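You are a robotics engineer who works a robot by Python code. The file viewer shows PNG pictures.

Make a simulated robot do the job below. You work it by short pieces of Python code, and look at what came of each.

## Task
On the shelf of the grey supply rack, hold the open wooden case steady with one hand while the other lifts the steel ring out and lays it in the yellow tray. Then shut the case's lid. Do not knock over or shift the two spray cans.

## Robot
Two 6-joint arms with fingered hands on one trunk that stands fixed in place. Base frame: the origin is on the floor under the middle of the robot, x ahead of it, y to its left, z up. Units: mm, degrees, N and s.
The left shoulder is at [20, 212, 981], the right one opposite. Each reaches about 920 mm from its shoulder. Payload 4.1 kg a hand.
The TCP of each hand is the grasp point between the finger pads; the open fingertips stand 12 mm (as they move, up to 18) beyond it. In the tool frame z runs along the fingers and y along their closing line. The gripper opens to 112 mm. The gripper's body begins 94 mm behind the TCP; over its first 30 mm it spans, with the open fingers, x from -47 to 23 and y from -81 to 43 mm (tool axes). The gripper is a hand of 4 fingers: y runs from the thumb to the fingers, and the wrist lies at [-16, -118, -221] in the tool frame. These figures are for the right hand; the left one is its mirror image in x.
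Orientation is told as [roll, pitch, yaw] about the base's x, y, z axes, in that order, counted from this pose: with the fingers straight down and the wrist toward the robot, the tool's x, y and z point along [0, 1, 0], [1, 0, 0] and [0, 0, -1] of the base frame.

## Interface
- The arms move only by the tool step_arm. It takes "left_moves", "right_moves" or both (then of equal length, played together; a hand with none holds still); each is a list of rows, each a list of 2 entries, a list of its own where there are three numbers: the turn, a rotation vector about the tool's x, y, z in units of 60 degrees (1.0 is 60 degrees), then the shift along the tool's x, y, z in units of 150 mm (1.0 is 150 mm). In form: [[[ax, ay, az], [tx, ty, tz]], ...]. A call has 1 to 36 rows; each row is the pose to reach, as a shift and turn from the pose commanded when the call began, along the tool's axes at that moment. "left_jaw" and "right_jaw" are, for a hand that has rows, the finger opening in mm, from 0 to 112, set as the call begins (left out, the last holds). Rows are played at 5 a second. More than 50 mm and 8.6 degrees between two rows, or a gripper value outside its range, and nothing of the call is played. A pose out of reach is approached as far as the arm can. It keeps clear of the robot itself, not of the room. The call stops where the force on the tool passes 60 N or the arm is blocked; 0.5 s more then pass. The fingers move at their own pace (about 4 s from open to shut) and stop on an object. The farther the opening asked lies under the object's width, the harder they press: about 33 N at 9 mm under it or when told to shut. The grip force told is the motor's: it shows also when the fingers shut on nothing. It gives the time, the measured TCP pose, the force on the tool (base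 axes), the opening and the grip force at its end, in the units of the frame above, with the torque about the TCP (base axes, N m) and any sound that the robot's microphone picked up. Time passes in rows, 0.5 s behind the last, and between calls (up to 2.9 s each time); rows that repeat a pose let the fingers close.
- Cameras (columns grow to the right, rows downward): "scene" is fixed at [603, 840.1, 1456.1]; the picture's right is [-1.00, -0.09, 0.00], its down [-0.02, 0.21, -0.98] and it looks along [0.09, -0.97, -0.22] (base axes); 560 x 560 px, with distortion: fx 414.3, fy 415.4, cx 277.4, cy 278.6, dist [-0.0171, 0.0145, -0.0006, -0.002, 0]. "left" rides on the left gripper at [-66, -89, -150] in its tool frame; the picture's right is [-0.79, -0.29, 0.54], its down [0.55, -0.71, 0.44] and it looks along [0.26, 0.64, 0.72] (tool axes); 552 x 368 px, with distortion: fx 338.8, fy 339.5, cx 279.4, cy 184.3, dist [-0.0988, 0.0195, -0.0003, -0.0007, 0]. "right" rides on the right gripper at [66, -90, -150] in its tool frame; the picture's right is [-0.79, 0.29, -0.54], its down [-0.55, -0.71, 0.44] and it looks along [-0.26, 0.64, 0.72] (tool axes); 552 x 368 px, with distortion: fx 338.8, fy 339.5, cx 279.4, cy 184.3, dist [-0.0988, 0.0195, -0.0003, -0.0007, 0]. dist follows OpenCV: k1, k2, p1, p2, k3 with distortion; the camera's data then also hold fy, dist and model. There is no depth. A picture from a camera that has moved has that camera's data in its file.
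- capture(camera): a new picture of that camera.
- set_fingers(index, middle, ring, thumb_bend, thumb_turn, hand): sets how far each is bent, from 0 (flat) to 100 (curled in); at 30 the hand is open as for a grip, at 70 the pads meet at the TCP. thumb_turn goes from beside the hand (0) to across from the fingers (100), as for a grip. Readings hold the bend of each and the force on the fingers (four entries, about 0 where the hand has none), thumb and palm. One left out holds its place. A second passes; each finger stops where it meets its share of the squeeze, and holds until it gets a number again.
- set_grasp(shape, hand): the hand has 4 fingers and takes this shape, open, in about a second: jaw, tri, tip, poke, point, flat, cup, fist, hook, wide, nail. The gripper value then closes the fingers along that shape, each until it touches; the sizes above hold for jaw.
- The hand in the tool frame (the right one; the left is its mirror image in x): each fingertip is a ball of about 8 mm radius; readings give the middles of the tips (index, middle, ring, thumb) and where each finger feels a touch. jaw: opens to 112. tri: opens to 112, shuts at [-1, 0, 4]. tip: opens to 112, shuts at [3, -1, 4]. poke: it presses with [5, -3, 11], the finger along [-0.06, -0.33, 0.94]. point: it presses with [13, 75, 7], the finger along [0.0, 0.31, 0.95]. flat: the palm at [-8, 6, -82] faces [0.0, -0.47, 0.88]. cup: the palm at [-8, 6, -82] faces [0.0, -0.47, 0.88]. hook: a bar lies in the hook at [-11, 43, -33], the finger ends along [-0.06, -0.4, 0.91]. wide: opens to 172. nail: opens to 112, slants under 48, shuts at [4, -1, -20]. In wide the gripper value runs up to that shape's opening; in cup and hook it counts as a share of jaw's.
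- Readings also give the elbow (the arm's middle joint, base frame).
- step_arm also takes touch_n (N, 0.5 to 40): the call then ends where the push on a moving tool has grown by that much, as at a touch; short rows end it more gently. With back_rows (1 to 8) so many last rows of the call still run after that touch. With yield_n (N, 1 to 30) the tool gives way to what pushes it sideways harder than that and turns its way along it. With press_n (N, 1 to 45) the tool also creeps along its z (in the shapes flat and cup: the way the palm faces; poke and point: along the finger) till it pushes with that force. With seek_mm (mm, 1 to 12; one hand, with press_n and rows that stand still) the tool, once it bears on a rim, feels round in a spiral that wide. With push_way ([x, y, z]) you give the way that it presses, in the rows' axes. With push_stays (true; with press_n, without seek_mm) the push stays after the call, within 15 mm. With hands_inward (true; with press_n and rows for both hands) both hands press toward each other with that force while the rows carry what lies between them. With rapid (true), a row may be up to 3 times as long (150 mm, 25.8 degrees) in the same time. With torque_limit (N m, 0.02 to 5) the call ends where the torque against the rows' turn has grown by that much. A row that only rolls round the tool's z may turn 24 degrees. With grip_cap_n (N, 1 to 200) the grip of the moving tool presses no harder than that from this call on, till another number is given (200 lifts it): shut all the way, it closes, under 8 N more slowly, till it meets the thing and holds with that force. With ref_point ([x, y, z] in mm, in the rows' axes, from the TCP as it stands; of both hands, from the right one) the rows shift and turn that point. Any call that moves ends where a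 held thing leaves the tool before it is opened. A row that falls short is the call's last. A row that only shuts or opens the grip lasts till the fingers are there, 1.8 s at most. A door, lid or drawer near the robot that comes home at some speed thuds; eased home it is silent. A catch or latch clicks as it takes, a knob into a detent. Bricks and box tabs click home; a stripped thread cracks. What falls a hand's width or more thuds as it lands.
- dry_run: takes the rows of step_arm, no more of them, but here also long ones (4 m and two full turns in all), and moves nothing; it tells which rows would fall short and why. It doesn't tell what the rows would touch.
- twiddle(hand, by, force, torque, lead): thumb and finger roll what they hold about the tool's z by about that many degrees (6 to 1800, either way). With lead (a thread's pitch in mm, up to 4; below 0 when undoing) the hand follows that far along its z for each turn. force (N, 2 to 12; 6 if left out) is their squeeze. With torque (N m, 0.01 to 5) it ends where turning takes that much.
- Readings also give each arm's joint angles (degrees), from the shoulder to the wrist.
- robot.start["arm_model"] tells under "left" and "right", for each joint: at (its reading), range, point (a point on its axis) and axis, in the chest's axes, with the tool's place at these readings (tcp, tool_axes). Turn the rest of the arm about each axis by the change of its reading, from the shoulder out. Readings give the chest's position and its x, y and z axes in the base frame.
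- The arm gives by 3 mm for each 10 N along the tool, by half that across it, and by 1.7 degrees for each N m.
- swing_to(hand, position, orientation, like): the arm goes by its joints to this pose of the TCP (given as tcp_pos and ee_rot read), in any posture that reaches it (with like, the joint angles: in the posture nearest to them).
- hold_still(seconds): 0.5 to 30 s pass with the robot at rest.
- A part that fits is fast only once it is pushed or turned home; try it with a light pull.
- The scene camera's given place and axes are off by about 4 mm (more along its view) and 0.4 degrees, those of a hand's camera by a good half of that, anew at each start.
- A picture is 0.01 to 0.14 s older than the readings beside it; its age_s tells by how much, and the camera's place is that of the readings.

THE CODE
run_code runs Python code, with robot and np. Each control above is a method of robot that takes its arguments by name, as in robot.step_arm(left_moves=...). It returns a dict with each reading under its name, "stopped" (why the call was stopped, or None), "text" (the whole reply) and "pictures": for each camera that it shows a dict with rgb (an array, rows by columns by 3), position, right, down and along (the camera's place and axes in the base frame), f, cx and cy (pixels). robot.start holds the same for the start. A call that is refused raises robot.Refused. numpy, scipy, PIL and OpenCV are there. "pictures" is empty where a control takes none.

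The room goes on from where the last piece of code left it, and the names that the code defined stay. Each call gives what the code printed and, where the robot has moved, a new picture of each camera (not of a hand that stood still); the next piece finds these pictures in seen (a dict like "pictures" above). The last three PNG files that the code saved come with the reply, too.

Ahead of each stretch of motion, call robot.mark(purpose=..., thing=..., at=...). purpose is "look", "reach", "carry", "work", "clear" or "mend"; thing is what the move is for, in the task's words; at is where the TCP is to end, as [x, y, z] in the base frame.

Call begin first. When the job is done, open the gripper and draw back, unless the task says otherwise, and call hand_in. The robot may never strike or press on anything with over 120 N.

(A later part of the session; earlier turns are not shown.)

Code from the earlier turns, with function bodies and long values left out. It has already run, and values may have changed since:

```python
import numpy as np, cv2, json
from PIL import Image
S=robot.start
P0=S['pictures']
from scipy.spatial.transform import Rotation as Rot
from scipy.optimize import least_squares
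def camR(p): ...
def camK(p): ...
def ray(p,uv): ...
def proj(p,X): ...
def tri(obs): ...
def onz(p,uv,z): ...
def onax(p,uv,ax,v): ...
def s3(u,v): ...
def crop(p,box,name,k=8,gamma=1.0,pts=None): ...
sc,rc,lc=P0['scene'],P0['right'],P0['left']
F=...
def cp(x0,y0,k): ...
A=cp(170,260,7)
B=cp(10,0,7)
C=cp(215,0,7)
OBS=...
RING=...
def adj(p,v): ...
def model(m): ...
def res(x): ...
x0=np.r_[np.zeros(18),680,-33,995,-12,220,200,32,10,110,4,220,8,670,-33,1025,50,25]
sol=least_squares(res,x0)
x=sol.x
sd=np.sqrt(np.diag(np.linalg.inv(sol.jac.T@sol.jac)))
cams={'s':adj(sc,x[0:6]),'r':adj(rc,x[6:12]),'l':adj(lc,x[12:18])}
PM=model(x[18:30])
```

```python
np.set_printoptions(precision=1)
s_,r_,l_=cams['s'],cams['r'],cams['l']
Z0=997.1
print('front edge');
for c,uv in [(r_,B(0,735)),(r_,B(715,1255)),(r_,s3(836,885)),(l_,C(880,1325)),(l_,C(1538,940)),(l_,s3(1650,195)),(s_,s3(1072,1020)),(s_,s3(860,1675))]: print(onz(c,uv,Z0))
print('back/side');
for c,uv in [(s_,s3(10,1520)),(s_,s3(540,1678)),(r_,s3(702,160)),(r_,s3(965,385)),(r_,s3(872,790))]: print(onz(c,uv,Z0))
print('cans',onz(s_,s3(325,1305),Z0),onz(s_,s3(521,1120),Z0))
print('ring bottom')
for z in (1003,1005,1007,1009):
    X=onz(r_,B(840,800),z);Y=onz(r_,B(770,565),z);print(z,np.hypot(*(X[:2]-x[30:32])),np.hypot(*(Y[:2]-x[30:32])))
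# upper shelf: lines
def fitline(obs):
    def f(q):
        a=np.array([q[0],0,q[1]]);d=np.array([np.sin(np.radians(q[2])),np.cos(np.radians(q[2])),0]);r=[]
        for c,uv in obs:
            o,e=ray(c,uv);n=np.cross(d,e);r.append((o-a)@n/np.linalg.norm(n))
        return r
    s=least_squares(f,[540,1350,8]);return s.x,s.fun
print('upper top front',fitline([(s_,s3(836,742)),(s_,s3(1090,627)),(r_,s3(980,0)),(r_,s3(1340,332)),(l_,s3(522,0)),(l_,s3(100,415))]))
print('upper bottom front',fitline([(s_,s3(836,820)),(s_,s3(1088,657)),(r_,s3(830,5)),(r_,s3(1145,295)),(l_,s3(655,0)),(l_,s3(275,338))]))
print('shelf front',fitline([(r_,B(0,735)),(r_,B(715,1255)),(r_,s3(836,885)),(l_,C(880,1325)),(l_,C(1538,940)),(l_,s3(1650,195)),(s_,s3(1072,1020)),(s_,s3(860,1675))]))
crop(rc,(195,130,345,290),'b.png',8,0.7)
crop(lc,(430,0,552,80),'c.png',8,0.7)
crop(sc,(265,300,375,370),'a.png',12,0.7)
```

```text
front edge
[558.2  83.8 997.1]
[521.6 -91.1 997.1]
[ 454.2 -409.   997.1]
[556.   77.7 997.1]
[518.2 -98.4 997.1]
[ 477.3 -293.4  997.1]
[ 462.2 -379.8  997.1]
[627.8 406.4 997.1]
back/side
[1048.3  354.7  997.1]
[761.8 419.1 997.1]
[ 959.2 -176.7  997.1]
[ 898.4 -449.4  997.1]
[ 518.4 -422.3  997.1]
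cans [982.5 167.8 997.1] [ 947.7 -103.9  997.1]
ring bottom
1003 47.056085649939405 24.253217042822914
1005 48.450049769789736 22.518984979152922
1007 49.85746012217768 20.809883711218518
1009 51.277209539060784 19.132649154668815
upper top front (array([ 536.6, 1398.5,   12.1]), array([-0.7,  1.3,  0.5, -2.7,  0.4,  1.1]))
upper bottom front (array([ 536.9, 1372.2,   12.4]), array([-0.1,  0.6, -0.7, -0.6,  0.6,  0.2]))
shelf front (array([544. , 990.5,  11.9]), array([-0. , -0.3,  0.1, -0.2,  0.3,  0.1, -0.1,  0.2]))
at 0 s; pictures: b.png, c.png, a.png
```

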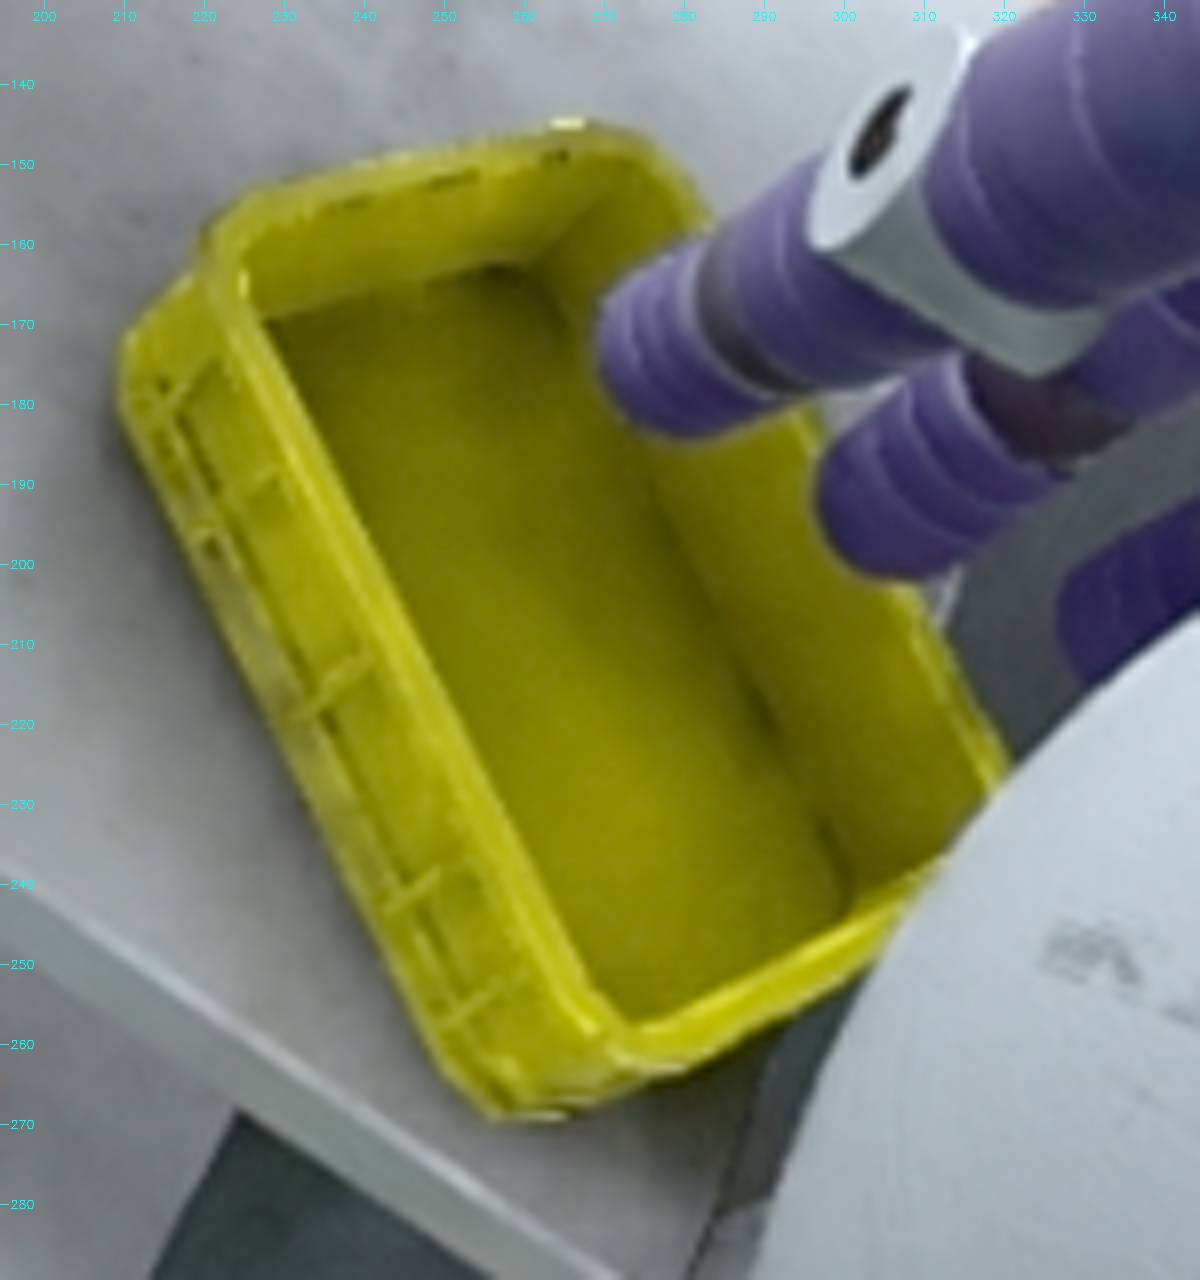

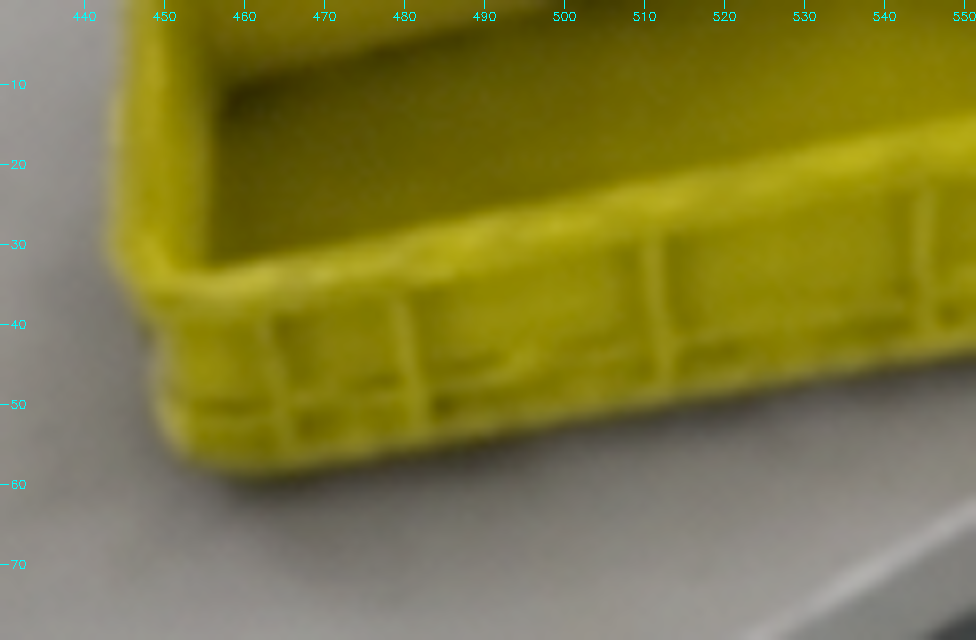

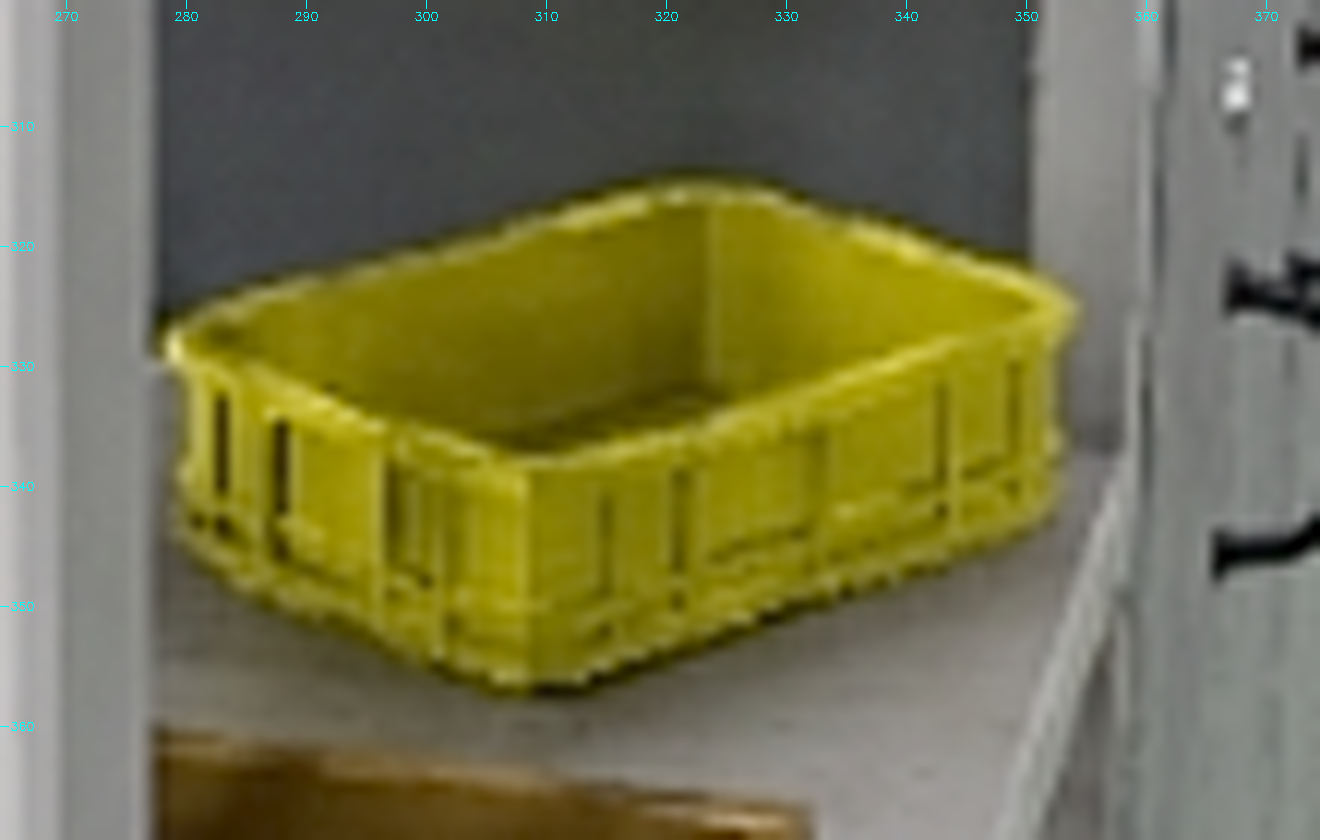

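```python
A2=cp(265,300,12);B2=cp(195,130,8);C2=cp(430,0,8)
print(tri([(s_,A2(822,415)),(r_,B2(385,640)),(l_,C2(652,205))]))
print(tri([(s_,A2(822,590)),(r_,B2(295,735)),(l_,C2(665,398))]))
print(tri([(s_,A2(525,468)),(r_,B2(222,240)),(l_,C2(145,280))]))
for zt in (1048,):
  print('rim inner')
  for q in [(245,300),(590,980),(640,1022),(940,862),(992,790),(915,630),(690,215),(620,155),(270,230),(560,165)]: print(q,onz(r_,B2(*q),zt))
  print('rim outer')
  for q in [(205,290),(570,1030),(700,1065),(870,965),(1010,770),(925,605),(710,215),(560,120),(260,190)]: print(q,onz(r_,B2(*q),zt))
  for q in [(170,345),(705,180),(1078,310),(525,470)]: print(q,onz(s_,A2(*q),zt))
print('floor')
for q in [(275,322),(490,268),(560,320),(660,500),(840,880)]: print(q,onz(r_,B2(*q),1000))
for q in [(225,95),(540,5)]: print(q,onz(l_,C2(*q),1000))
print('base')
for q in [(120,410),(450,1085)]: print(q,onz(r_,B2(*q),997))
for q in [(280,478),(970,355)]: print(q,onz(l_,C2(*q),997))
print('tab')
n=np.cross(PM['lTL']-PM['lBL'],PM['lBR']-PM['lBL']);n/=np.linalg.norm(n)
def onplane(p,uv,a,n):
    o,d=ray(p,uv);return o+d*((a-o)@n)/(d@n)
for q in [(213,152),(272,120),(219,172),(274,148)]: print(onplane(s_,A(*q),PM['lBL'],n))
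crop(sc,(370,100,560,290),'a.png',7,0.8)
```

```text
(array([ 542.4, -288.4, 1048.2]), [[-0.5, -0.8], [0.2, 0.7], [-0.4, 1.7]])
(array([ 540.6, -289.1, 1001.9]), [[-0.4, -0.1], [-1.0, 0.3], [0.6, -0.7]])
(array([ 610.9, -227.3, 1053.9]), [[-0.1, -0.1], [0.1, -0.5], [0.6, 0.5]])
rim inner
(245, 300) [ 603.4 -237.7 1048. ]
(590, 980) [ 493.  -348.4 1048. ]
(640, 1022) [ 489.1 -361.2 1048. ]
(940, 862) [ 555.3 -427.5 1048. ]
(992, 790) [ 579.4 -439.3 1048. ]
(915, 630) [ 610.1 -412.4 1048. ]
(690, 215) [ 689.6 -333.  1048. ]
(620, 155) [ 695.2 -311.6 1048. ]
(270, 230) [ 623.3 -237.8 1048. ]
(560, 165) [ 682.5 -297.6 1048. ]
rim outer
(205, 290) [ 600.8 -229.  1048. ]
(570, 1030) [ 481.3 -346.3 1048. ]
(700, 1065) [ 485.7 -376.4 1048. ]
(870, 965) [ 523.6 -413.1 1048. ]
(1010, 770) [ 586.8 -443.6 1048. ]
(925, 605) [ 618.1 -414.2 1048. ]
(710, 215) [ 693.  -338.2 1048. ]
(560, 120) [ 695.2 -294.6 1048. ]
(260, 190) [ 631.7 -232.8 1048. ]
(170, 345) [ 699.  -319.6 1048. ]
(705, 180) [ 565.  -466.5 1048. ]
(1078, 310) [ 473.7 -364.8 1048. ]
(525, 470) [ 610.7 -240.5 1048. ]
floor
(275, 322) [ 639.7 -258.1 1000. ]
(490, 268) [ 686.3 -305.4 1000. ]
(560, 320) [ 682.5 -326.9 1000. ]
(660, 500) [ 646.9 -364.5 1000. ]
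(840, 880) [ 570.5 -432.4 1000. ]
(225, 95) [ 691.7 -315.  1000. ]
(540, 5) [ 646.4 -366.5 1000. ]
base
(120, 410) [ 600.  -232.1  997. ]
(450, 1085) [ 484.3 -346.9  997. ]
(280, 478) [ 594.4 -235.8  997. ]
(970, 355) [ 503.8 -326.8  997. ]
tab
[ 851.7  -42.7 1249.7]
[ 843.1  -84.7 1251.2]
[ 849.9  -42.6 1243.2]
[ 841.7  -80.5 1242.7]
at 0 s; pictures: a.png
```

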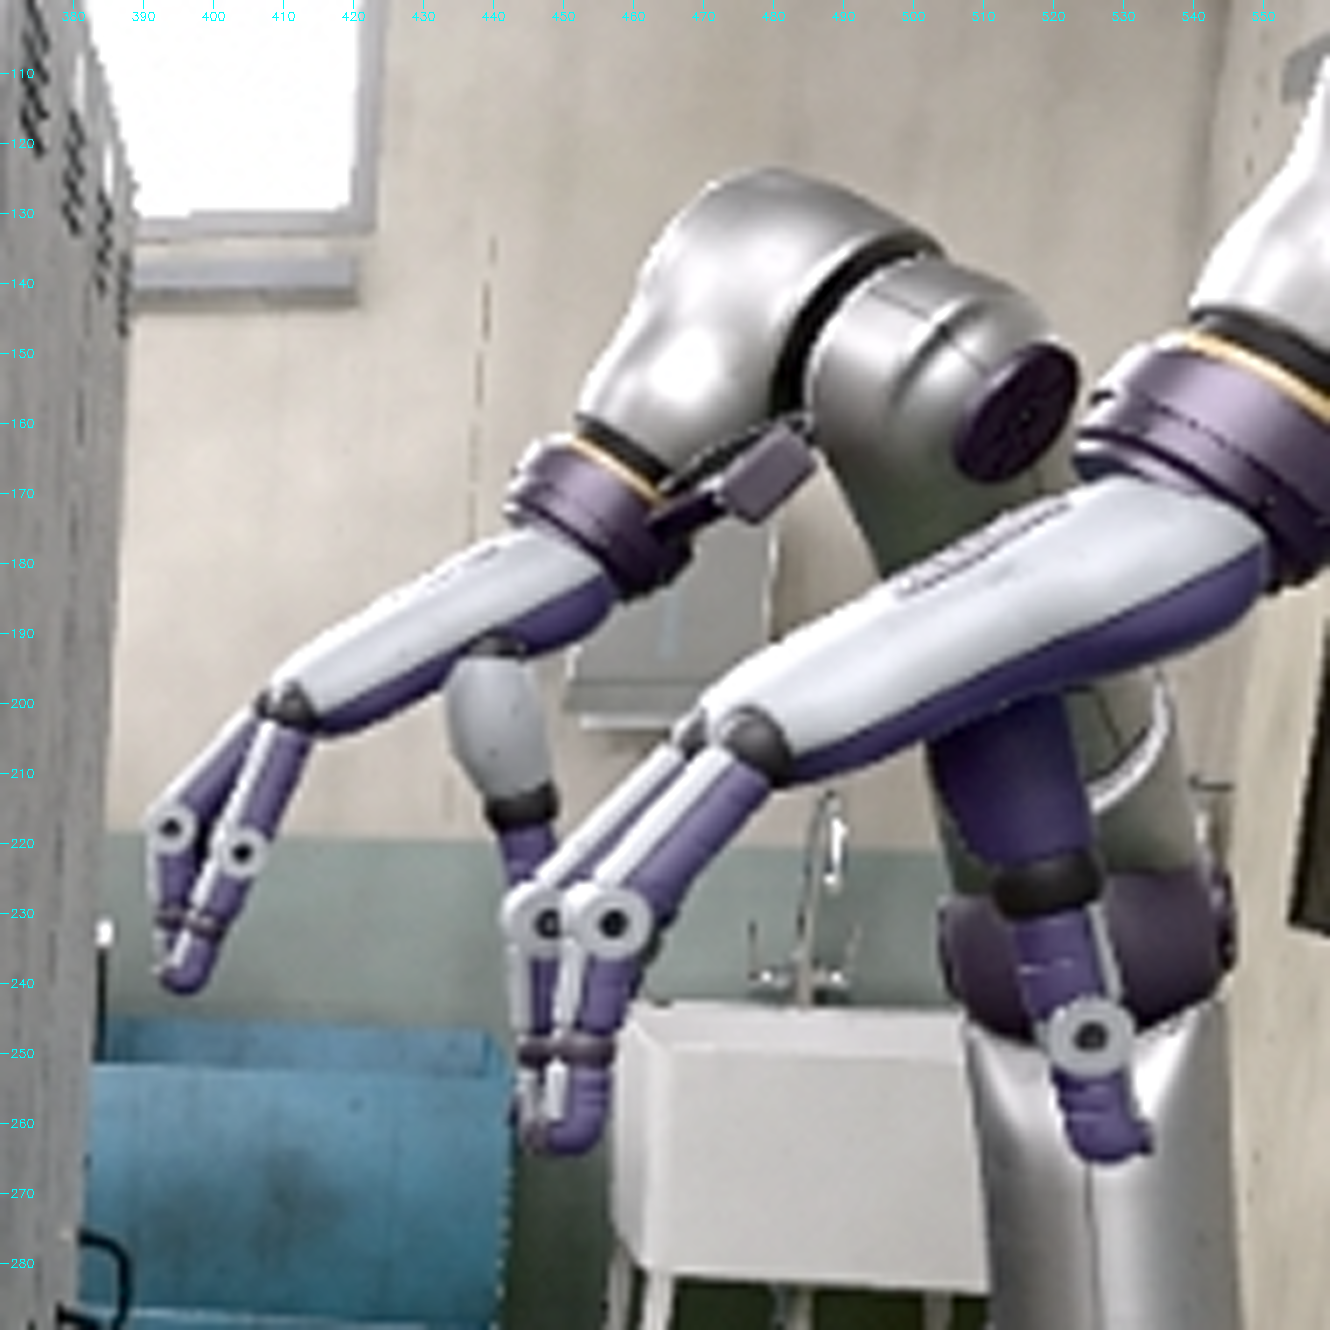

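```python
AM=S['arm_model'];CH=np.array(S['chest position'],float)
R0=np.array([[0,1,0],[1,0,0],[0,0,-1.]]).T
def rpy(r,p,y): return Rot.from_euler('xyz',[r,p,y],degrees=True).as_matrix()@R0
def torpy(R): return Rot.from_matrix(R@R0.T).as_euler('xyz',degrees=True)
def rv(a,deg): a=np.array(a,float);return Rot.from_rotvec(a/np.linalg.norm(a)*np.radians(deg)).as_matrix()
def fk(h,q):
    m=AM[h];R=np.eye(3);t=np.zeros(3);pts=[];axs=[]
    for i in range(7):
        p=np.array(m['point'][i]);a=np.array(m['axis'][i])
        pts.append(R@p+t+CH);axs.append(R@a)
        if i==2: continue
        Ri=rv(a,q[i]-m['at'][i]);t=t+R@(p-Ri@p);R=R@Ri
    T=np.array(m['tool_axes']).T;u,_,vt=np.linalg.svd(T)
    return R@np.array(m['tcp'])+t+CH,R@u@vt,np.array(pts),np.array(axs)
IDX=[0,1,3,4,5,6]
def ik(h,p,R,q0,it=60):
    q=np.array(q0,float);rg=np.array(AM[h]['range'])
    for _ in range(it):
        pp,RR,pts,axs=fk(h,q)
        e=np.r_[p-pp,200*Rot.from_matrix(R@RR.T).as_rotvec()]
        if np.linalg.norm(e)<0.02: break
        J=np.array([np.r_[np.cross(axs[i],pp-pts[i]),200*axs[i]] for i in IDX]).T
        d=np.degrees(np.linalg.solve(J.T@J+4*np.eye(6),J.T@e));d*=min(1,12/np.abs(d).max())
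        q[IDX]+=d;q=np.clip(q,rg[:,0],rg[:,1])
    return q,np.linalg.norm(e)
U=np.array([np.cos(np.radians(-12)),np.sin(np.radians(-12)),0]);V=np.array([-U[1],U[0],0]);Zv=np.array([0,0,1.])
RK=np.stack([U,V,Zv],1)
qR=S['right_joint angles'];qL=S['left_joint angles']
p,R,pts,axs=fk('right',qR)
w2=pts[5]+62.5*axs[5]
print(pts,w2,proj(s_,[pts[5],w2,pts[6],pts[3],pts[4]]))
tips=[np.array(S['right_tcp_pos'])+R@np.array(t) for t in S['right_fingertips']]
pl,Rl,ptl,axl=fk('left',qL)
tipl=[np.array(S['left_tcp_pos'])+Rl@np.array(t) for t in S['left_fingertips']]
crop(s_,(370,100,560,290),'a.png',7,0.8,pts=list(pts)+[w2]+tips+tipl+[rc['position']])
crop(r_,(130,230,320,368),'b.png',7,0.6)
crop(s_,(330,190,400,400),'c.png',7,0.8)
for yaw in (-12,0,10,20):
  for P in ([679,-32,1017],[591,-336,1013]):
    q,e=ik('right',np.array(P,float),rpy(0,0,yaw),qR);_,_,pt,ax=fk('right',q)
    print(yaw,P,q,round(e,1),'elbow',pt[3],'wrist(rack)',pt[5]@RK,(pt[5]+62.5*ax[5])@RK)
print(onz(r_,s3(836,885),Z0)@RK)
```

```text
[[  20.3 -156.4  829.4]
 [  20.3 -211.7  980.8]
 [  21.1 -249.  1086.1]
 [  43.5 -307.6 1341.6]
 [  84.8 -273.3 1422.3]
 [ 215.3 -205.  1558.9]
 [ 257.1 -211.  1503.1]] [ 187.1 -155.8 1532.7] [[481.  141.2]
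 [501.5 151.1]
 [459.6 166.2]
 [524.1 230.9]
 [517.9 200.2]]
-12 [679, -32, 1017] [-30.   50.    0.   63.3 -50.4  55.3  61.1] 0.0 elbow [ 287.7 -139.4 1232.1] wrist(rack) [ 552.6   93.4 1238.3] [ 508.9  123.6 1205.4]
-12 [591, -336, 1013] [ -2.4  20.3   0.   97.9 -49.6  33.   43.4] 0.0 elbow [ 183.4 -320.8 1299.2] wrist(rack) [ 529.8 -222.3 1234.3] [ 495.4 -176.9 1208.4]
0 [679, -32, 1017] [-28.4  47.9   0.   65.2 -44.7  48.6  46.7] 0.0 elbow [ 284.8 -153.7 1238.8] wrist(rack) [ 558.6   69.2 1238.3] [ 514.2  103.5 1210.9]
0 [591, -336, 1013] [ -1.   20.9   0.   92.7 -32.3  32.1  16.6] 0.0 elbow [ 186.8 -323.9 1296.3] wrist(rack) [ 535.8 -246.5 1234.3] [ 509.4 -190.8 1223.6]
10 [679, -32, 1017] [-27.1  47.3   0.   63.9 -36.7  45.5  31.3] 0.0 elbow [ 285.9 -161.5 1239.3] wrist(rack) [ 567.4   50.3 1238.3] [ 523.4   90.1 1218.7]
10 [591, -336, 1013] [  0.6  22.2   0.   86.3 -17.   35.6  -6.5] 0.0 elbow [ 194.5 -326.8 1291.1] wrist(rack) [ 544.6 -265.3 1234.3] [ 526.6 -205.6 1238.6]
20 [679, -32, 1017] [-25.7  47.8   0.   59.8 -26.5  45.6  13.7] 0.0 elbow [ 290.7 -165.7 1235. ] wrist(rack) [ 579.4   33.3 1238.3] [ 537.2   78.5 1229.4]
20 [591, -336, 1013] [  2.5  24.2   0.   79.2  -4.8  42.  -26.1] 0.0 elbow [ 205.8 -330.5 1283. ] wrist(rack) [ 556.5 -282.4 1234.3] [ 545.4 -223.1 1250.9]
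[ 529.3 -305.7  997.1]
at 0 s; pictures: a.png, b.png, c.png
```

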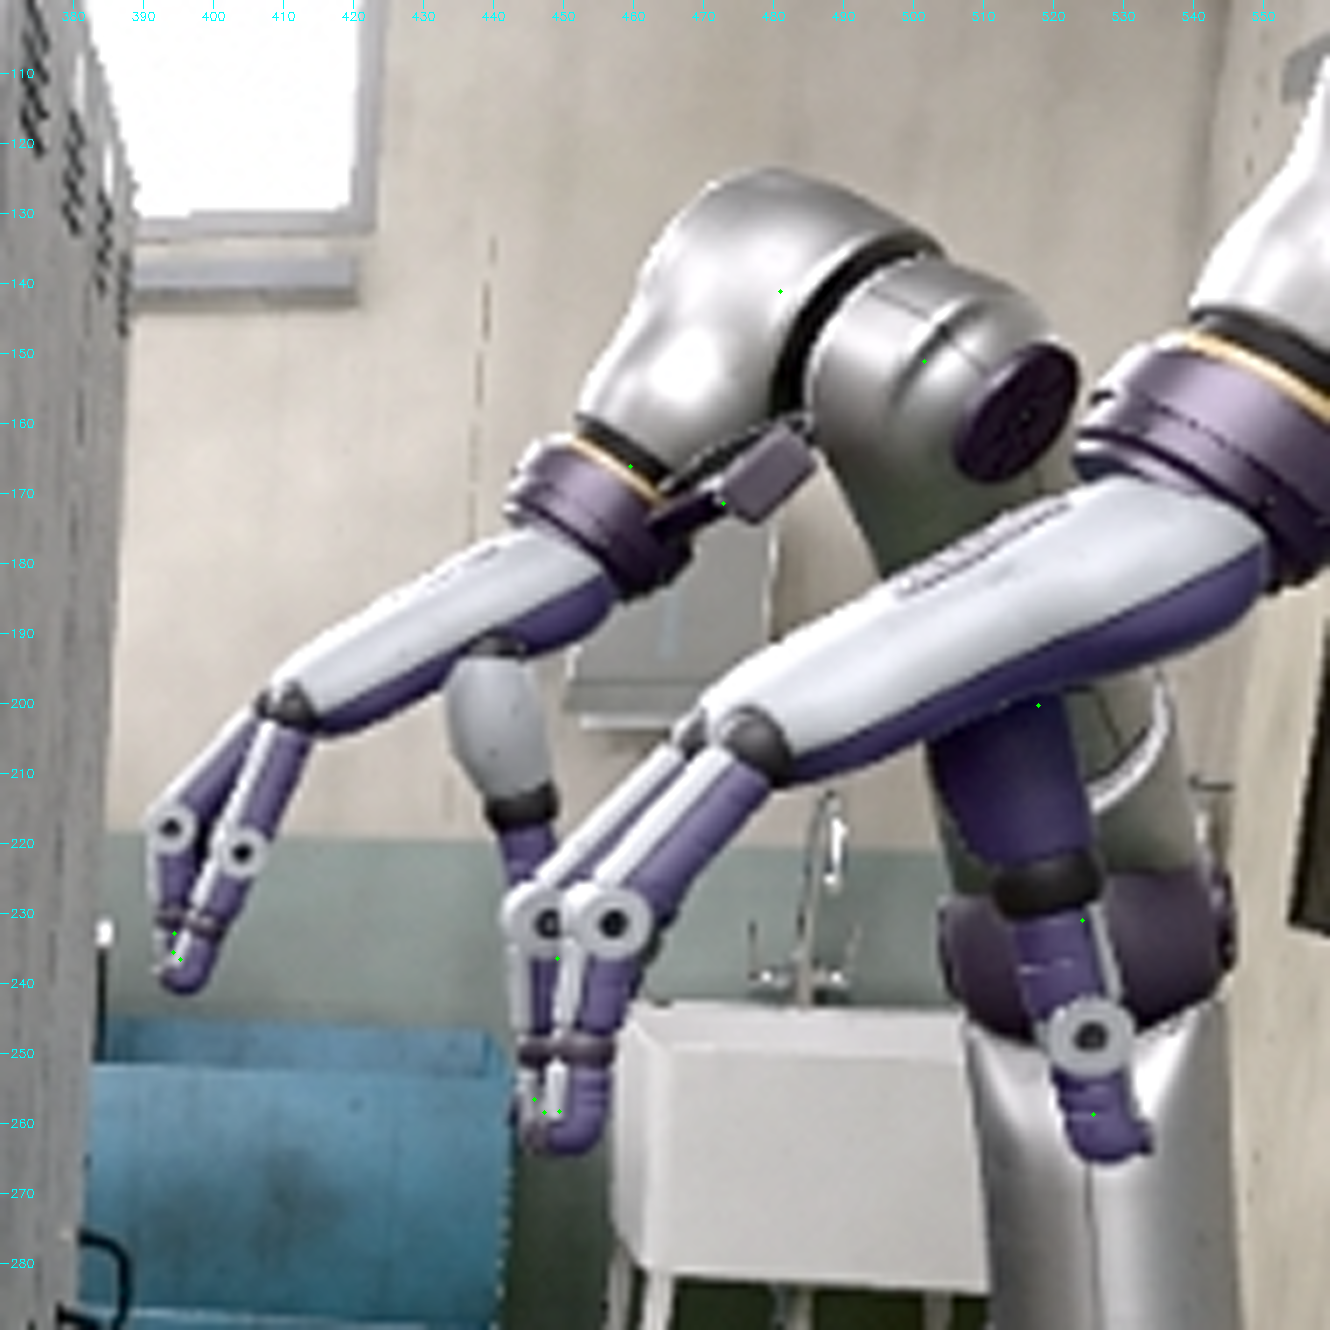

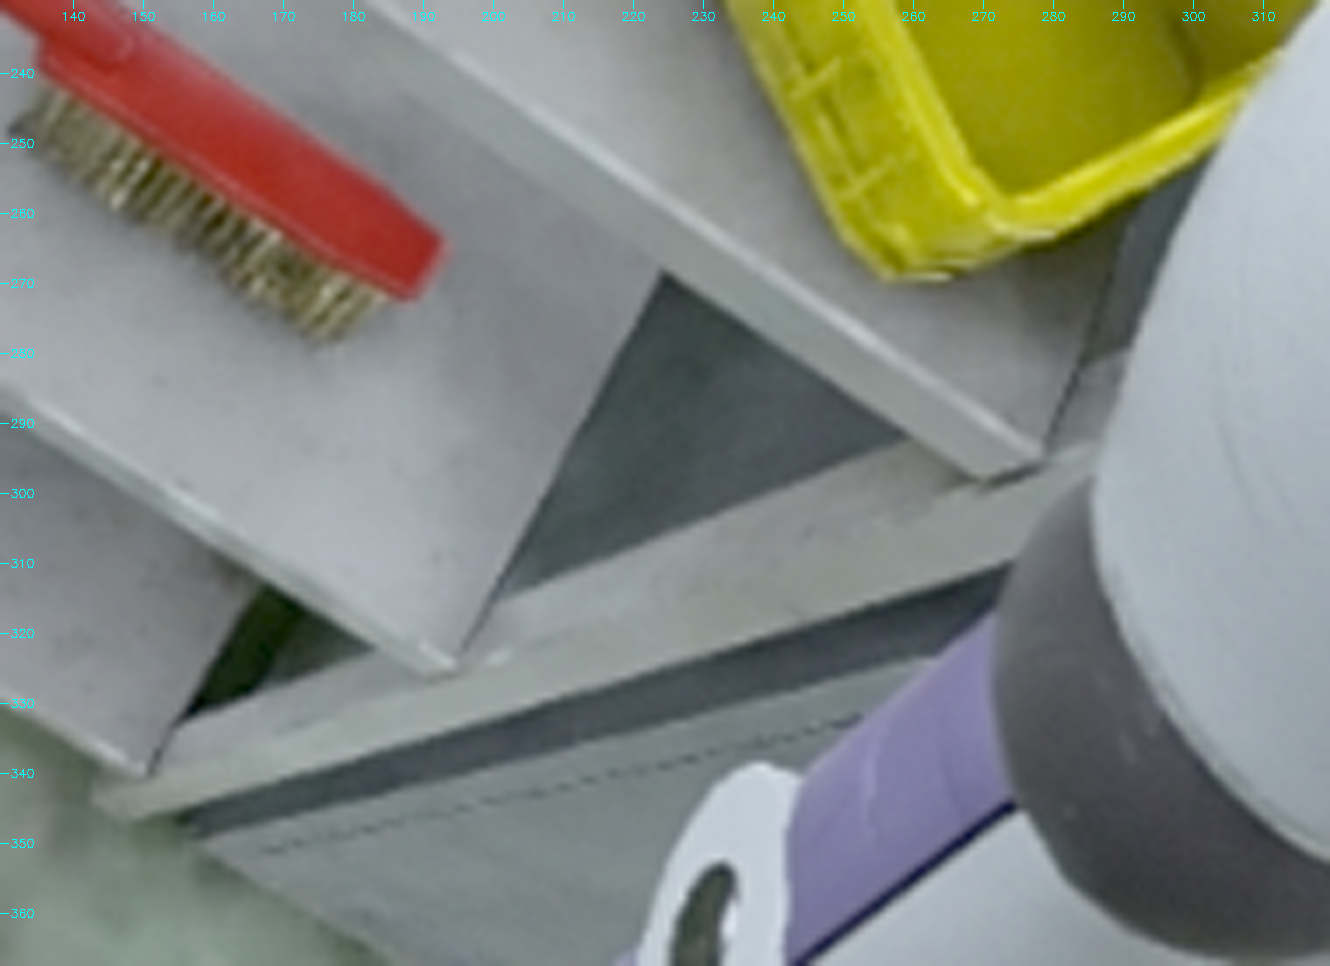

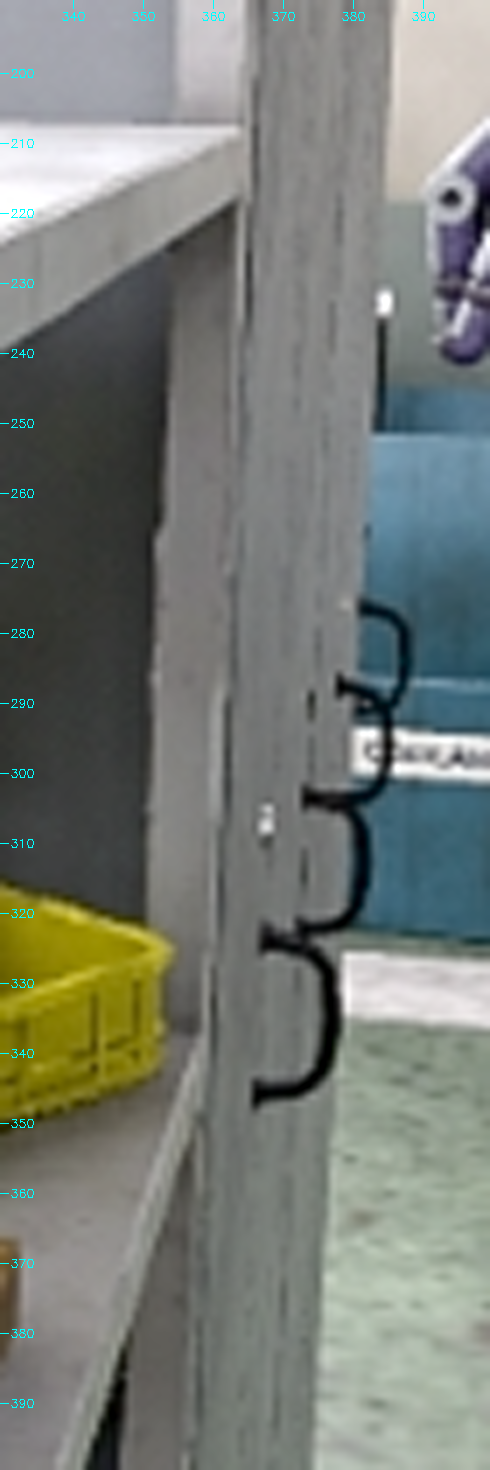

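```python
from scipy.spatial.transform import Slerp
from math import comb
def W(u,v,z): return RK@np.array([u,v,z],float)
BOX={'upper':([525,-306,1370],[980,570,1400]),'shelf':([528,-306,970],[980,570,997]),'postR':([525,-338,0],[559,-305,1750]),'postL':([525,555,0],[559,600,1750]),'locker':([505,-1500,0],[1000,-350,1800])}
def boxd(X,b):
    Xr=X@RK;lo,hi=np.array(b[0]),np.array(b[1]);d=np.maximum(lo-Xr,Xr-hi)
    return np.linalg.norm(np.maximum(d,0),axis=1)+np.minimum(d.max(1),0)
def handsph(h,w):
    f=w/112.;L=[('flange',-16,-78,-165,36),('flange',-16,-64,-146,38),('cam',70,-100,-161,26)]
    for xx in(10,-11,-33):
        for t in np.linspace(0,1,5): L.append(('palm',xx,-45+75*t,-122+42*t,18-4*t))
    for nm,xt,xs,po,ps,zt in(('idx',12,7,(54,-33),(25,-29),4),('mid',-11,-11,(69,-38),(33,-30),4),('rng',-34,-29,(66,-40),(33,-32),0)):
        tp=np.array([xs+(xt-xs)*f,8+56*f,zt]);pp=np.array([xt,ps[0]+(po[0]-ps[0])*f,ps[1]+(po[1]-ps[1])*f]);mc=np.array([xt,35,-79])
        L+=[(nm+'tip',*tp,8),(nm,*(tp*.67+pp*.33),8.5),(nm,*(tp*.33+pp*.67),9),(nm+'pip',*pp,11.5),(nm,*(pp+mc)/2,10)]
    tp=np.array([0,-9-55*f,2]);ip=np.array([0,-18-44*f,-16]);bs=np.array([2,-42,-90])
    L+=[('thtip',*tp,8),('thip',*ip,11),('th',*(ip*.5+bs*.5),14),('thb',*bs,22)]
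    n=[l[0] for l in L];a=np.array([l[1:] for l in L],float)
    if h=='left': a[:,0]*=-1
    return n,a
def spheres(h,q,w):
    p,R,pts,axs=fk(h,q);n,a=handsph(h,w);X=p+a[:,:3]@R.T;r=list(a[:,3])
    w2=pts[4]+axs[4]*((pts[5]-pts[4])@axs[4]);o=(w2-pts[5])/np.linalg.norm(w2-pts[5])
    ex=[('wrist',pts[5],45),('w2',w2,42),('w2',w2+20*o,38),('elbow',pts[3],60)]+[('fore',pts[4]+(w2-pts[4])*t,45) for t in np.linspace(-.5,.8,7)]
    return n+[e[0] for e in ex],np.vstack([X]+[e[1] for e in ex]),np.array(r+[e[2] for e in ex])
def check(h,poses,q0,w,boxes=None,show=True):
    q=np.array(q0,float);out=[];best={};Q=[]
    for i,(p,R) in enumerate(poses):
        q,e=ik(h,p,R,q);Q.append(q.copy())
        if e>1: print(h,'row',i,'IK err',round(e,1),q)
        n,X,r=spheres(h,q,w if np.isscalar(w) else w[i]);out.append((n,X,r))
        for k,b in (boxes or BOX).items():
            d=boxd(X,b)-r;j=d.argmin()
            if k not in best or d[j]<best[k][0]: best[k]=(round(float(d[j])),n[j],i)
    Q=np.array(Q)
    if show: print(h,best,'\n qend',Q[-1],'max dq',np.abs(np.diff(np.vstack([q0,Q]),axis=0)).max(0))
    return out,Q
def mutual(a,b):
    best=(1e9,)
    for i in range(max(len(a),len(b))):
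        n1,X1,r1=a[min(i,len(a)-1)];n2,X2,r2=b[min(i,len(b)-1)]
        D=np.linalg.norm(X1[:,None]-X2[None],axis=2)-r1[:,None]-r2[None];j,k=np.unravel_index(D.argmin(),D.shape)
        if D[j,k]<best[0]: best=(round(float(D[j,k])),n1[j],n2[k],i)
    return best
def ease(n,a=0.25):
    t=np.linspace(0,1,2001);v=np.minimum(1,np.minimum(t,1-t)/a);v=np.sin(v*np.pi/2);s=np.cumsum(v);s/=s[-1]
    return np.interp(np.arange(1,n+1)/n,t,s)
def bez(ctrl,s):
    c=np.array(ctrl,float);m=len(c)-1;t=np.linspace(0,1,501)
    Pp=sum(comb(m,i)*(t**i*(1-t)**(m-i))[:,None]*c[i] for i in range(m+1))
    L=np.r_[0,np.cumsum(np.linalg.norm(np.diff(Pp,axis=0),axis=1))]+1e-9*t;L/=L[-1]
    return np.stack([np.interp(s,L,Pp[:,k]) for k in range(3)],1)
def path(ctrl,Ra,Rb,n,r0=0,r1=1):
    s=ease(n);Pp=bez(ctrl,s);sl=Slerp([0,1],Rot.from_matrix([Ra,Rb]))
    return [(Pp[i],sl(np.clip((s[i]-r0)/(r1-r0),0,1)).as_matrix()) for i in range(n)]
def rows(base,poses):
    p0,Rb=base
    return [[(Rot.from_matrix(Rb.T@R).as_rotvec(degrees=True)/60).tolist(),(Rb.T@(p-p0)/150).tolist()] for p,R in poses]
def pose(r,h): return np.array(r[h+'_tcp_pos'],float),rpy(*r[h+'_ee_rot'])
def show(r,hs=('left','right')):
    print('t',r['time'],'stopped',r['stopped'])
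    for h in hs:
        print(h,*[f"{k}={r.get(h+'_'+k)}" for k in('tcp_pos','ee_rot','force','wrist_torque','gripper_width','gripper_force','bend','finger forces','fingertips','joint angles')],sep='\n  ')
    print([l for l in r['text'].split('\n') if not l.startswith(('left_','right_','chest','time')) or 'touch' in l])
RG=rpy(0,0,10)@rv([0,1,0],-4)   # wrist leans away from the post
print('wrist offset',RG@np.array([-16,-118,-221.])@RK,torpy(RG))
RL=rpy(0,0,-102)
pR,RR=pose(S,'right');pL,RL0=pose(S,'left')
print(pR@RK,pL@RK,np.array([679,-32.2,0])@RK)
PR=path([pR,W(400,-60,1130),W(520,60,1072),W(670.7,109.7,1064)],RR,RG,20)
PL=path([pL,W(340,215,1130),W(480,225,1068),W(608,203,1062)],RL0,RL,20)
a,QR=check('right',PR,qR,112);b,QL=check('left',PL,qL,np.linspace(112,40,20))
print(mutual(a,b));print(QL[::2])
print(robot.dry_run(left_moves=rows((pL,RL0),PL),right_moves=rows((pR,RR),PR))['text'])
```

```text
wrist offset [-109.2  -44.7  221.6] [-4.  0. 10.]
[ 371.  -131.  1338.7] [ 274.7  164.3 1337.4] [670.9 109.7   0. ]
right {'upper': (36, 'wrist', 16), 'shelf': (54, 'idxtip', 18), 'postR': (158, 'rngpip', 0), 'postL': (382, 'cam', 19), 'locker': (191, 'rngpip', 0)} 
 qend [-29.8  49.5   0.   51.5 -36.4  56.7  26.1] max dq [1.9 5.1 0.  9.  2.9 5.8 5.6]
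left row 16 IK err 22.7 [-16.3  62.7   0.    2.   17.4 112.  -70.9]
left row 17 IK err 46.0 [-16.3  64.1   0.    2.   17.  113.  -75. ]
left row 18 IK err 61.2 [-16.3  64.8   0.    2.   16.7 113.6 -77.5]
left row 19 IK err 66.6 [-16.3  65.1   0.    2.   16.6 113.9 -78.4]
left {'upper': (-5, 'w2', 15), 'shelf': (17, 'idxtip', 19), 'postR': (453, 'midpip', 18), 'postL': (180, 'wrist', 15), 'locker': (498, 'midpip', 18)} 
 qend [-16.3  65.1   0.    2.   16.6 113.9 -78.4] max dq [ 5.3 11.9  0.  23.7  5.9 14.1 11.5]
(58, 'thip', 'rngpip', 18)
[[-66.3   3.5   0.   71.7 -38.6  97.6  42.8]
 [-61.7  -0.4   0.   80.5 -34.6  88.4  37. ]
 [-52.5  -3.4   0.   89.9 -27.2  75.   23.1]
 [-41.9  -2.2   0.   94.2 -16.9  64.3   3. ]
 [-32.1   3.4   0.   92.5  -5.1  59.7 -19.9]
 [-24.5  12.3   0.   85.1   5.1  61.6 -41.1]
 [-19.6  23.8   0.   71.6  11.6  69.5 -57.2]
 [-17.1  38.8   0.   48.6  14.9  84.  -67.8]
 [-16.3  62.7   0.    2.   17.4 112.  -70.9]
 [-16.3  64.8   0.    2.   16.7 113.6 -77.5]]
left hand would fall short: row 17, 18, 19, 20 (row 17: the arm is stretched; short by 22.0 mm and 4.0 degrees; no clear posture reaches the last pose from here; it does with the tool turned by [-6.0, -29.0, 0.0] degrees about the base axes)
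left fingertips at the last pose, as now bent (base frame): [[612.0, 14.0, 1058.0], [635.0, 8.0, 1058.0], [657.0, 4.0, 1062.0], [651.0, 136.0, 1060.0]]
right fingertips at the last pose, as now bent (base frame): [[738.0, -10.0, 1057.0], [743.0, -32.0, 1059.0], [747.0, -55.0, 1065.0], [615.0, -44.0, 1060.0]]
at 0 s; pictures: scene
```

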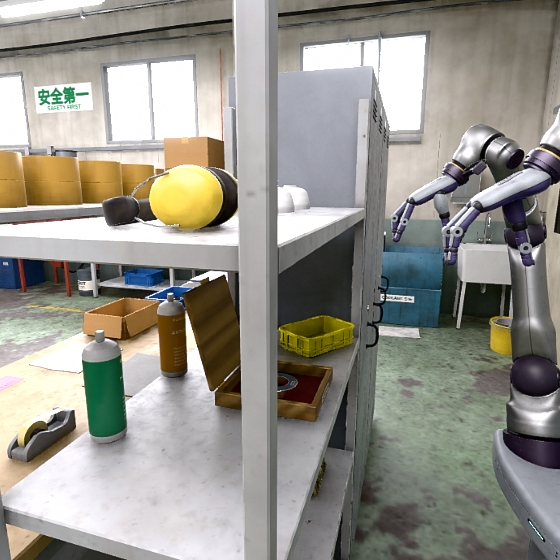

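```python
for yaw in(-102,-95):
 for pit in(0,15,25):
  for lean in(12,16,20,25):
    R=rv(V,-lean)@rpy(0,-pit,yaw)
    o=[]
    for P in (W(604,203,1018),W(590,203,1058)):
        q,e=ik('left',P,R,QL[12]);o.append((round(q[3]),round(q[5]),round(e)))
    t=np.array([[-7,14,4],[11,14,4],[29,14,0],[0,-14,3]])@R.T@RK
    print(yaw,pit,lean,o,'tip dz',t[:,2],'dv',t[:,1])
```

```text
-102 0 12 [(12, 98, 13), (2, 107, 7)] tip dz [-5.4 -1.6  6.  -2.9] dv [-14. -14. -14.  14.]
-102 0 16 [(32, 85, 0), (27, 90, 0)] tip dz [-5.8 -0.8  8.  -2.9] dv [-14. -14. -14.  14.]
-102 0 20 [(43, 76, 0), (40, 80, 0)] tip dz [-6.2  0.   9.9 -2.8] dv [-14. -14. -14.  14.]
-102 0 25 [(53, 67, 0), (50, 71, 0)] tip dz [-6.6  1.  12.3 -2.7] dv [-14. -14. -14.  14.]
-102 15 12 [(14, 99, 9), (5, 106, 12)] tip dz [-1.7  2.1  9.6 -6.4] dv [-14.6 -14.6 -13.5  12.7]
-102 15 16 [(18, 95, 0), (15, 99, 0)] tip dz [-2.2  2.8 11.5 -6.3] dv [-14.6 -14.6 -13.5  12.7]
-102 15 20 [(32, 87, 0), (30, 90, 0)] tip dz [-2.6  3.5 13.3 -6.1] dv [-14.6 -14.6 -13.5  12.7]
-102 15 25 [(42, 79, 0), (41, 82, 0)] tip dz [-3.2  4.4 15.5 -5.9] dv [-14.6 -14.6 -13.5  12.7]
-102 25 12 [(14, 101, 14), (14, 103, 14)] tip dz [ 0.8  4.5 11.8 -8.4] dv [-14.4 -14.4 -12.7  11.4]
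-102 25 16 [(4, 104, 5), (14, 102, 9)] tip dz [ 0.3  5.2 13.7 -8.3] dv [-14.4 -14.4 -12.7  11.4]
-102 25 20 [(21, 95, 0), (21, 97, 0)] tip dz [-0.2  5.9 15.5 -8.1] dv [-14.4 -14.4 -12.7  11.4]
-102 25 25 [(32, 89, 0), (32, 90, 0)] tip dz [-0.9  6.7 17.6 -7.8] dv [-14.4 -14.4 -12.7  11.4]
-95 0 12 [(31, 84, 0), (26, 90, 0)] tip dz [-5.  -1.3  6.3 -3.3] dv [-14.7 -12.6 -10.4  13.9]
-95 0 16 [(42, 75, 0), (39, 80, 0)] tip dz [-5.3 -0.4  8.4 -3.4] dv [-14.7 -12.6 -10.4  13.9]
-95 0 20 [(50, 68, 0), (48, 72, 0)] tip dz [-5.6  0.6 10.4 -3.4] dv [-14.7 -12.6 -10.4  13.9]
-95 0 25 [(59, 60, 0), (57, 64, 0)] tip dz [-5.8  1.7 12.9 -3.4] dv [-14.7 -12.6 -10.4  13.9]
-95 15 12 [(28, 88, 0), (26, 91, 0)] tip dz [-1.3  2.4  9.9 -6.7] dv [-15.3 -13.1  -9.9  12.7]
-95 15 16 [(37, 81, 0), (36, 84, 0)] tip dz [-1.7  3.3 11.9 -6.7] dv [-15.3 -13.1  -9.9  12.7]
-95 15 20 [(44, 76, 0), (43, 79, 0)] tip dz [-2.   4.1 13.8 -6.7] dv [-15.3 -13.1  -9.9  12.7]
-95 15 25 [(51, 70, 0), (51, 73, 0)] tip dz [-2.4  5.1 16.1 -6.6] dv [-15.3 -13.1  -9.9  12.7]
-95 25 12 [(25, 91, 0), (25, 93, 0)] tip dz [ 1.2  4.9 12.1 -8.7] dv [-15.1 -12.9  -9.1  11.3]
-95 25 16 [(33, 86, 0), (33, 88, 0)] tip dz [ 0.8  5.7 14.  -8.7] dv [-15.1 -12.9  -9.1  11.3]
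-95 25 20 [(39, 83, 0), (39, 84, 0)] tip dz [ 0.4  6.5 15.9 -8.6] dv [-15.1 -12.9  -9.1  11.3]
-95 25 25 [(46, 78, 0), (46, 80, 0)] tip dz [-0.1  7.4 18.2 -8.4] dv [-15.1 -12.9  -9.1  11.3]
at 0 s; pictures: none, as the robot has not moved
```

```python
RL=rv(V,-14)@rpy(0,-2,-96)
PL=path([pL,W(340,215,1130),W(480,225,1068),W(596,203,1060)],RL0,RL,18)
PR=path([pR,W(400,-60,1130),W(520,60,1072),W(670.7,109.7,1062)],RR,RG,18)
a,QR=check('right',PR,qR,112);b,QL=check('left',PL,qL,np.linspace(112,40,18))
mu=mutual(a,b);print(mu)
t=robot.dry_run(left_moves=rows((pL,RL0),PL),right_moves=rows((pR,RR),PR))['text'];print(t)
if 'would fall short' not in t and mu[0]>12:
    robot.mark(purpose='reach',thing='wooden case (left hand) and steel ring (right hand)',at=PR[-1][0].round().tolist())
    r=robot.set_grasp(shape='tri',hand='right')
    r=robot.step_arm(left_moves=rows((pL,RL0),PL),right_moves=rows((pR,RR),PR),left_jaw=40)
    cmd={'left':PL[-1],'right':PR[-1]}
    show(r);print(PL[-1][0],torpy(RL),PR[-1][0])
```

```text
right {'upper': (37, 'wrist', 14), 'shelf': (52, 'idxtip', 17), 'postR': (158, 'rngpip', 0), 'postL': (382, 'cam', 17), 'locker': (191, 'rngpip', 0)} 
 qend [-29.8  49.4   0.   52.1 -36.6  56.3  26.5] max dq [2.2 5.7 0.  9.9 3.1 6.5 6. ]
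left {'upper': (10, 'w2', 16), 'shelf': (51, 'idxtip', 17), 'postR': (455, 'midpip', 16), 'postL': (179, 'wrist', 15), 'locker': (498, 'midpip', 16)} 
 qend [-15.7  52.7   0.   25.   19.   89.3 -84.6] max dq [ 5.5  7.1  0.  12.8  7.1  8.2 13.5]
(41, 'thb', 'rng', 17)
every row is in reach
left fingertips at the last pose, as now bent (base frame): [[607.0, 14.0, 1057.0], [630.0, 11.0, 1062.0], [651.0, 9.0, 1072.0], [633.0, 139.0, 1054.0]]
right fingertips at the last pose, as now bent (base frame): [[738.0, -10.0, 1055.0], [743.0, -32.0, 1057.0], [747.0, -55.0, 1063.0], [615.0, -44.0, 1058.0]]
t 5.0 stopped None
left
  tcp_pos=[624.4, 74.6, 1057.8]
  ee_rot=[13.8, -3.7, -96.6]
  force=[-0.7, -0.5, 0.2]
  wrist_torque=[-0.01, 0.03, 0.0]
  gripper_width=40.6
  gripper_force=0.0
  bend=[56.0, 56.0, 56.0, 55.0, 100.0]
  finger forces=[0.1, 0.1, 0.0, 0.0, 0.0, 0.0]
  fingertips=[[-8.7, 27.0, 4.1], [10.8, 27.8, 4.4], [30.3, 27.8, 0.7], [0.3, -28.3, 2.7]]
  joint angles=[-15.5, 52.7, 0.0, 25.1, 19.4, 89.5, -84.7]
right
  tcp_pos=[677.4, -33.9, 1058.6]
  ee_rot=[-3.9, 0.0, 10.0]
  force=[0.7, 0.2, 0.4]
  wrist_torque=[-0.02, 0.0, 0.02]
  gripper_width=111.8
  gripper_force=0.0
  bend=[30.0, 30.0, 94.0, 30.0, 97.0]
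  finger forces=[0.0, 0.1, 0.0, 0.1, 0.0, 0.0]
  fingertips=[[12.3, 63.2, 3.7], [-10.7, 64.6, 3.5], [-26.9, -20.8, -44.8], [-0.1, -64.2, 1.3]]
  joint angles=[-29.6, 48.9, 0.0, 53.5, -36.8, 55.4, 27.0]
["left joints allow a turn about the tool's z of: [0.0, -50.0]", "right joints allow a turn about the tool's z of: [40.0, -30.0]"]
[ 625.2   74.6 1060. ] [ 13.9  -3.4 -96.7] [ 678.9  -32.1 1062. ]
at 5 s; pictures: scene, right, left
```

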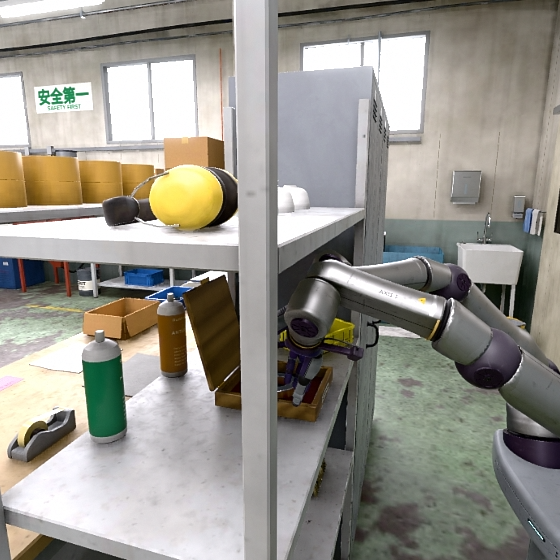

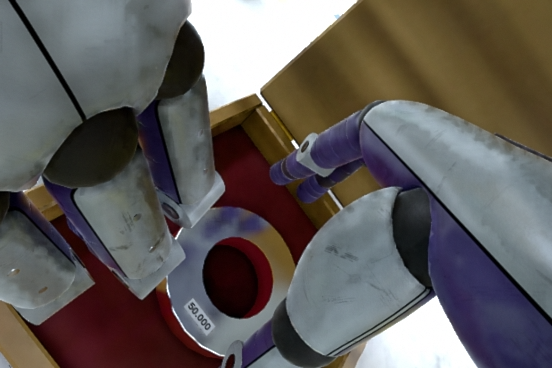

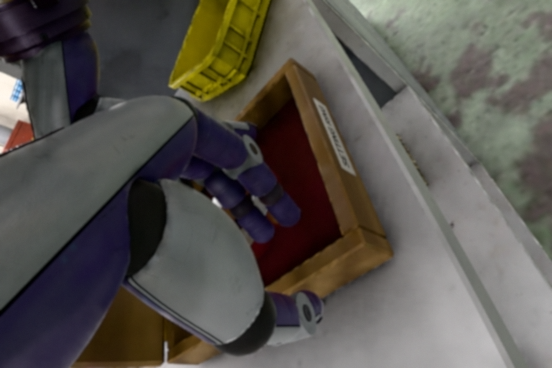

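```python
P1={k:seen[k] for k in seen}
print({k:(P1[k]['position'],P1[k]['age_s']) for k in P1})
for h,o in(('right',[66,-90,-150]),('left',[-66,-89,-150])):
    p,R=pose(r,h);p0,Ra=pose(S,h);print((P1[h]['position']-p)@R,(P0[h]['position']-p0)@Ra)
crop(P1['right'],(140,170,320,368),'a.png',7,0.6)
crop(P1['right'],(190,60,370,240),'b.png',7,0.6)
crop(P1['left'],(225,40,405,310),'c.png',6,0.6)
```

```text
{'scene': (array([ 603. ,  840.1, 1456.1]), 0.063), 'right': (array([ 576.9,   26. , 1205.6]), 0.048), 'left': (array([ 536.2,  184.2, 1183.6]), 0.048)}
[  66.3  -88.6 -151.9] [  66.2  -90.7 -149.3]
[ -65.9  -90.4 -152. ] [ -65.   -88.9 -150.4]
at 5 s; pictures: a.png, b.png, c.png
```

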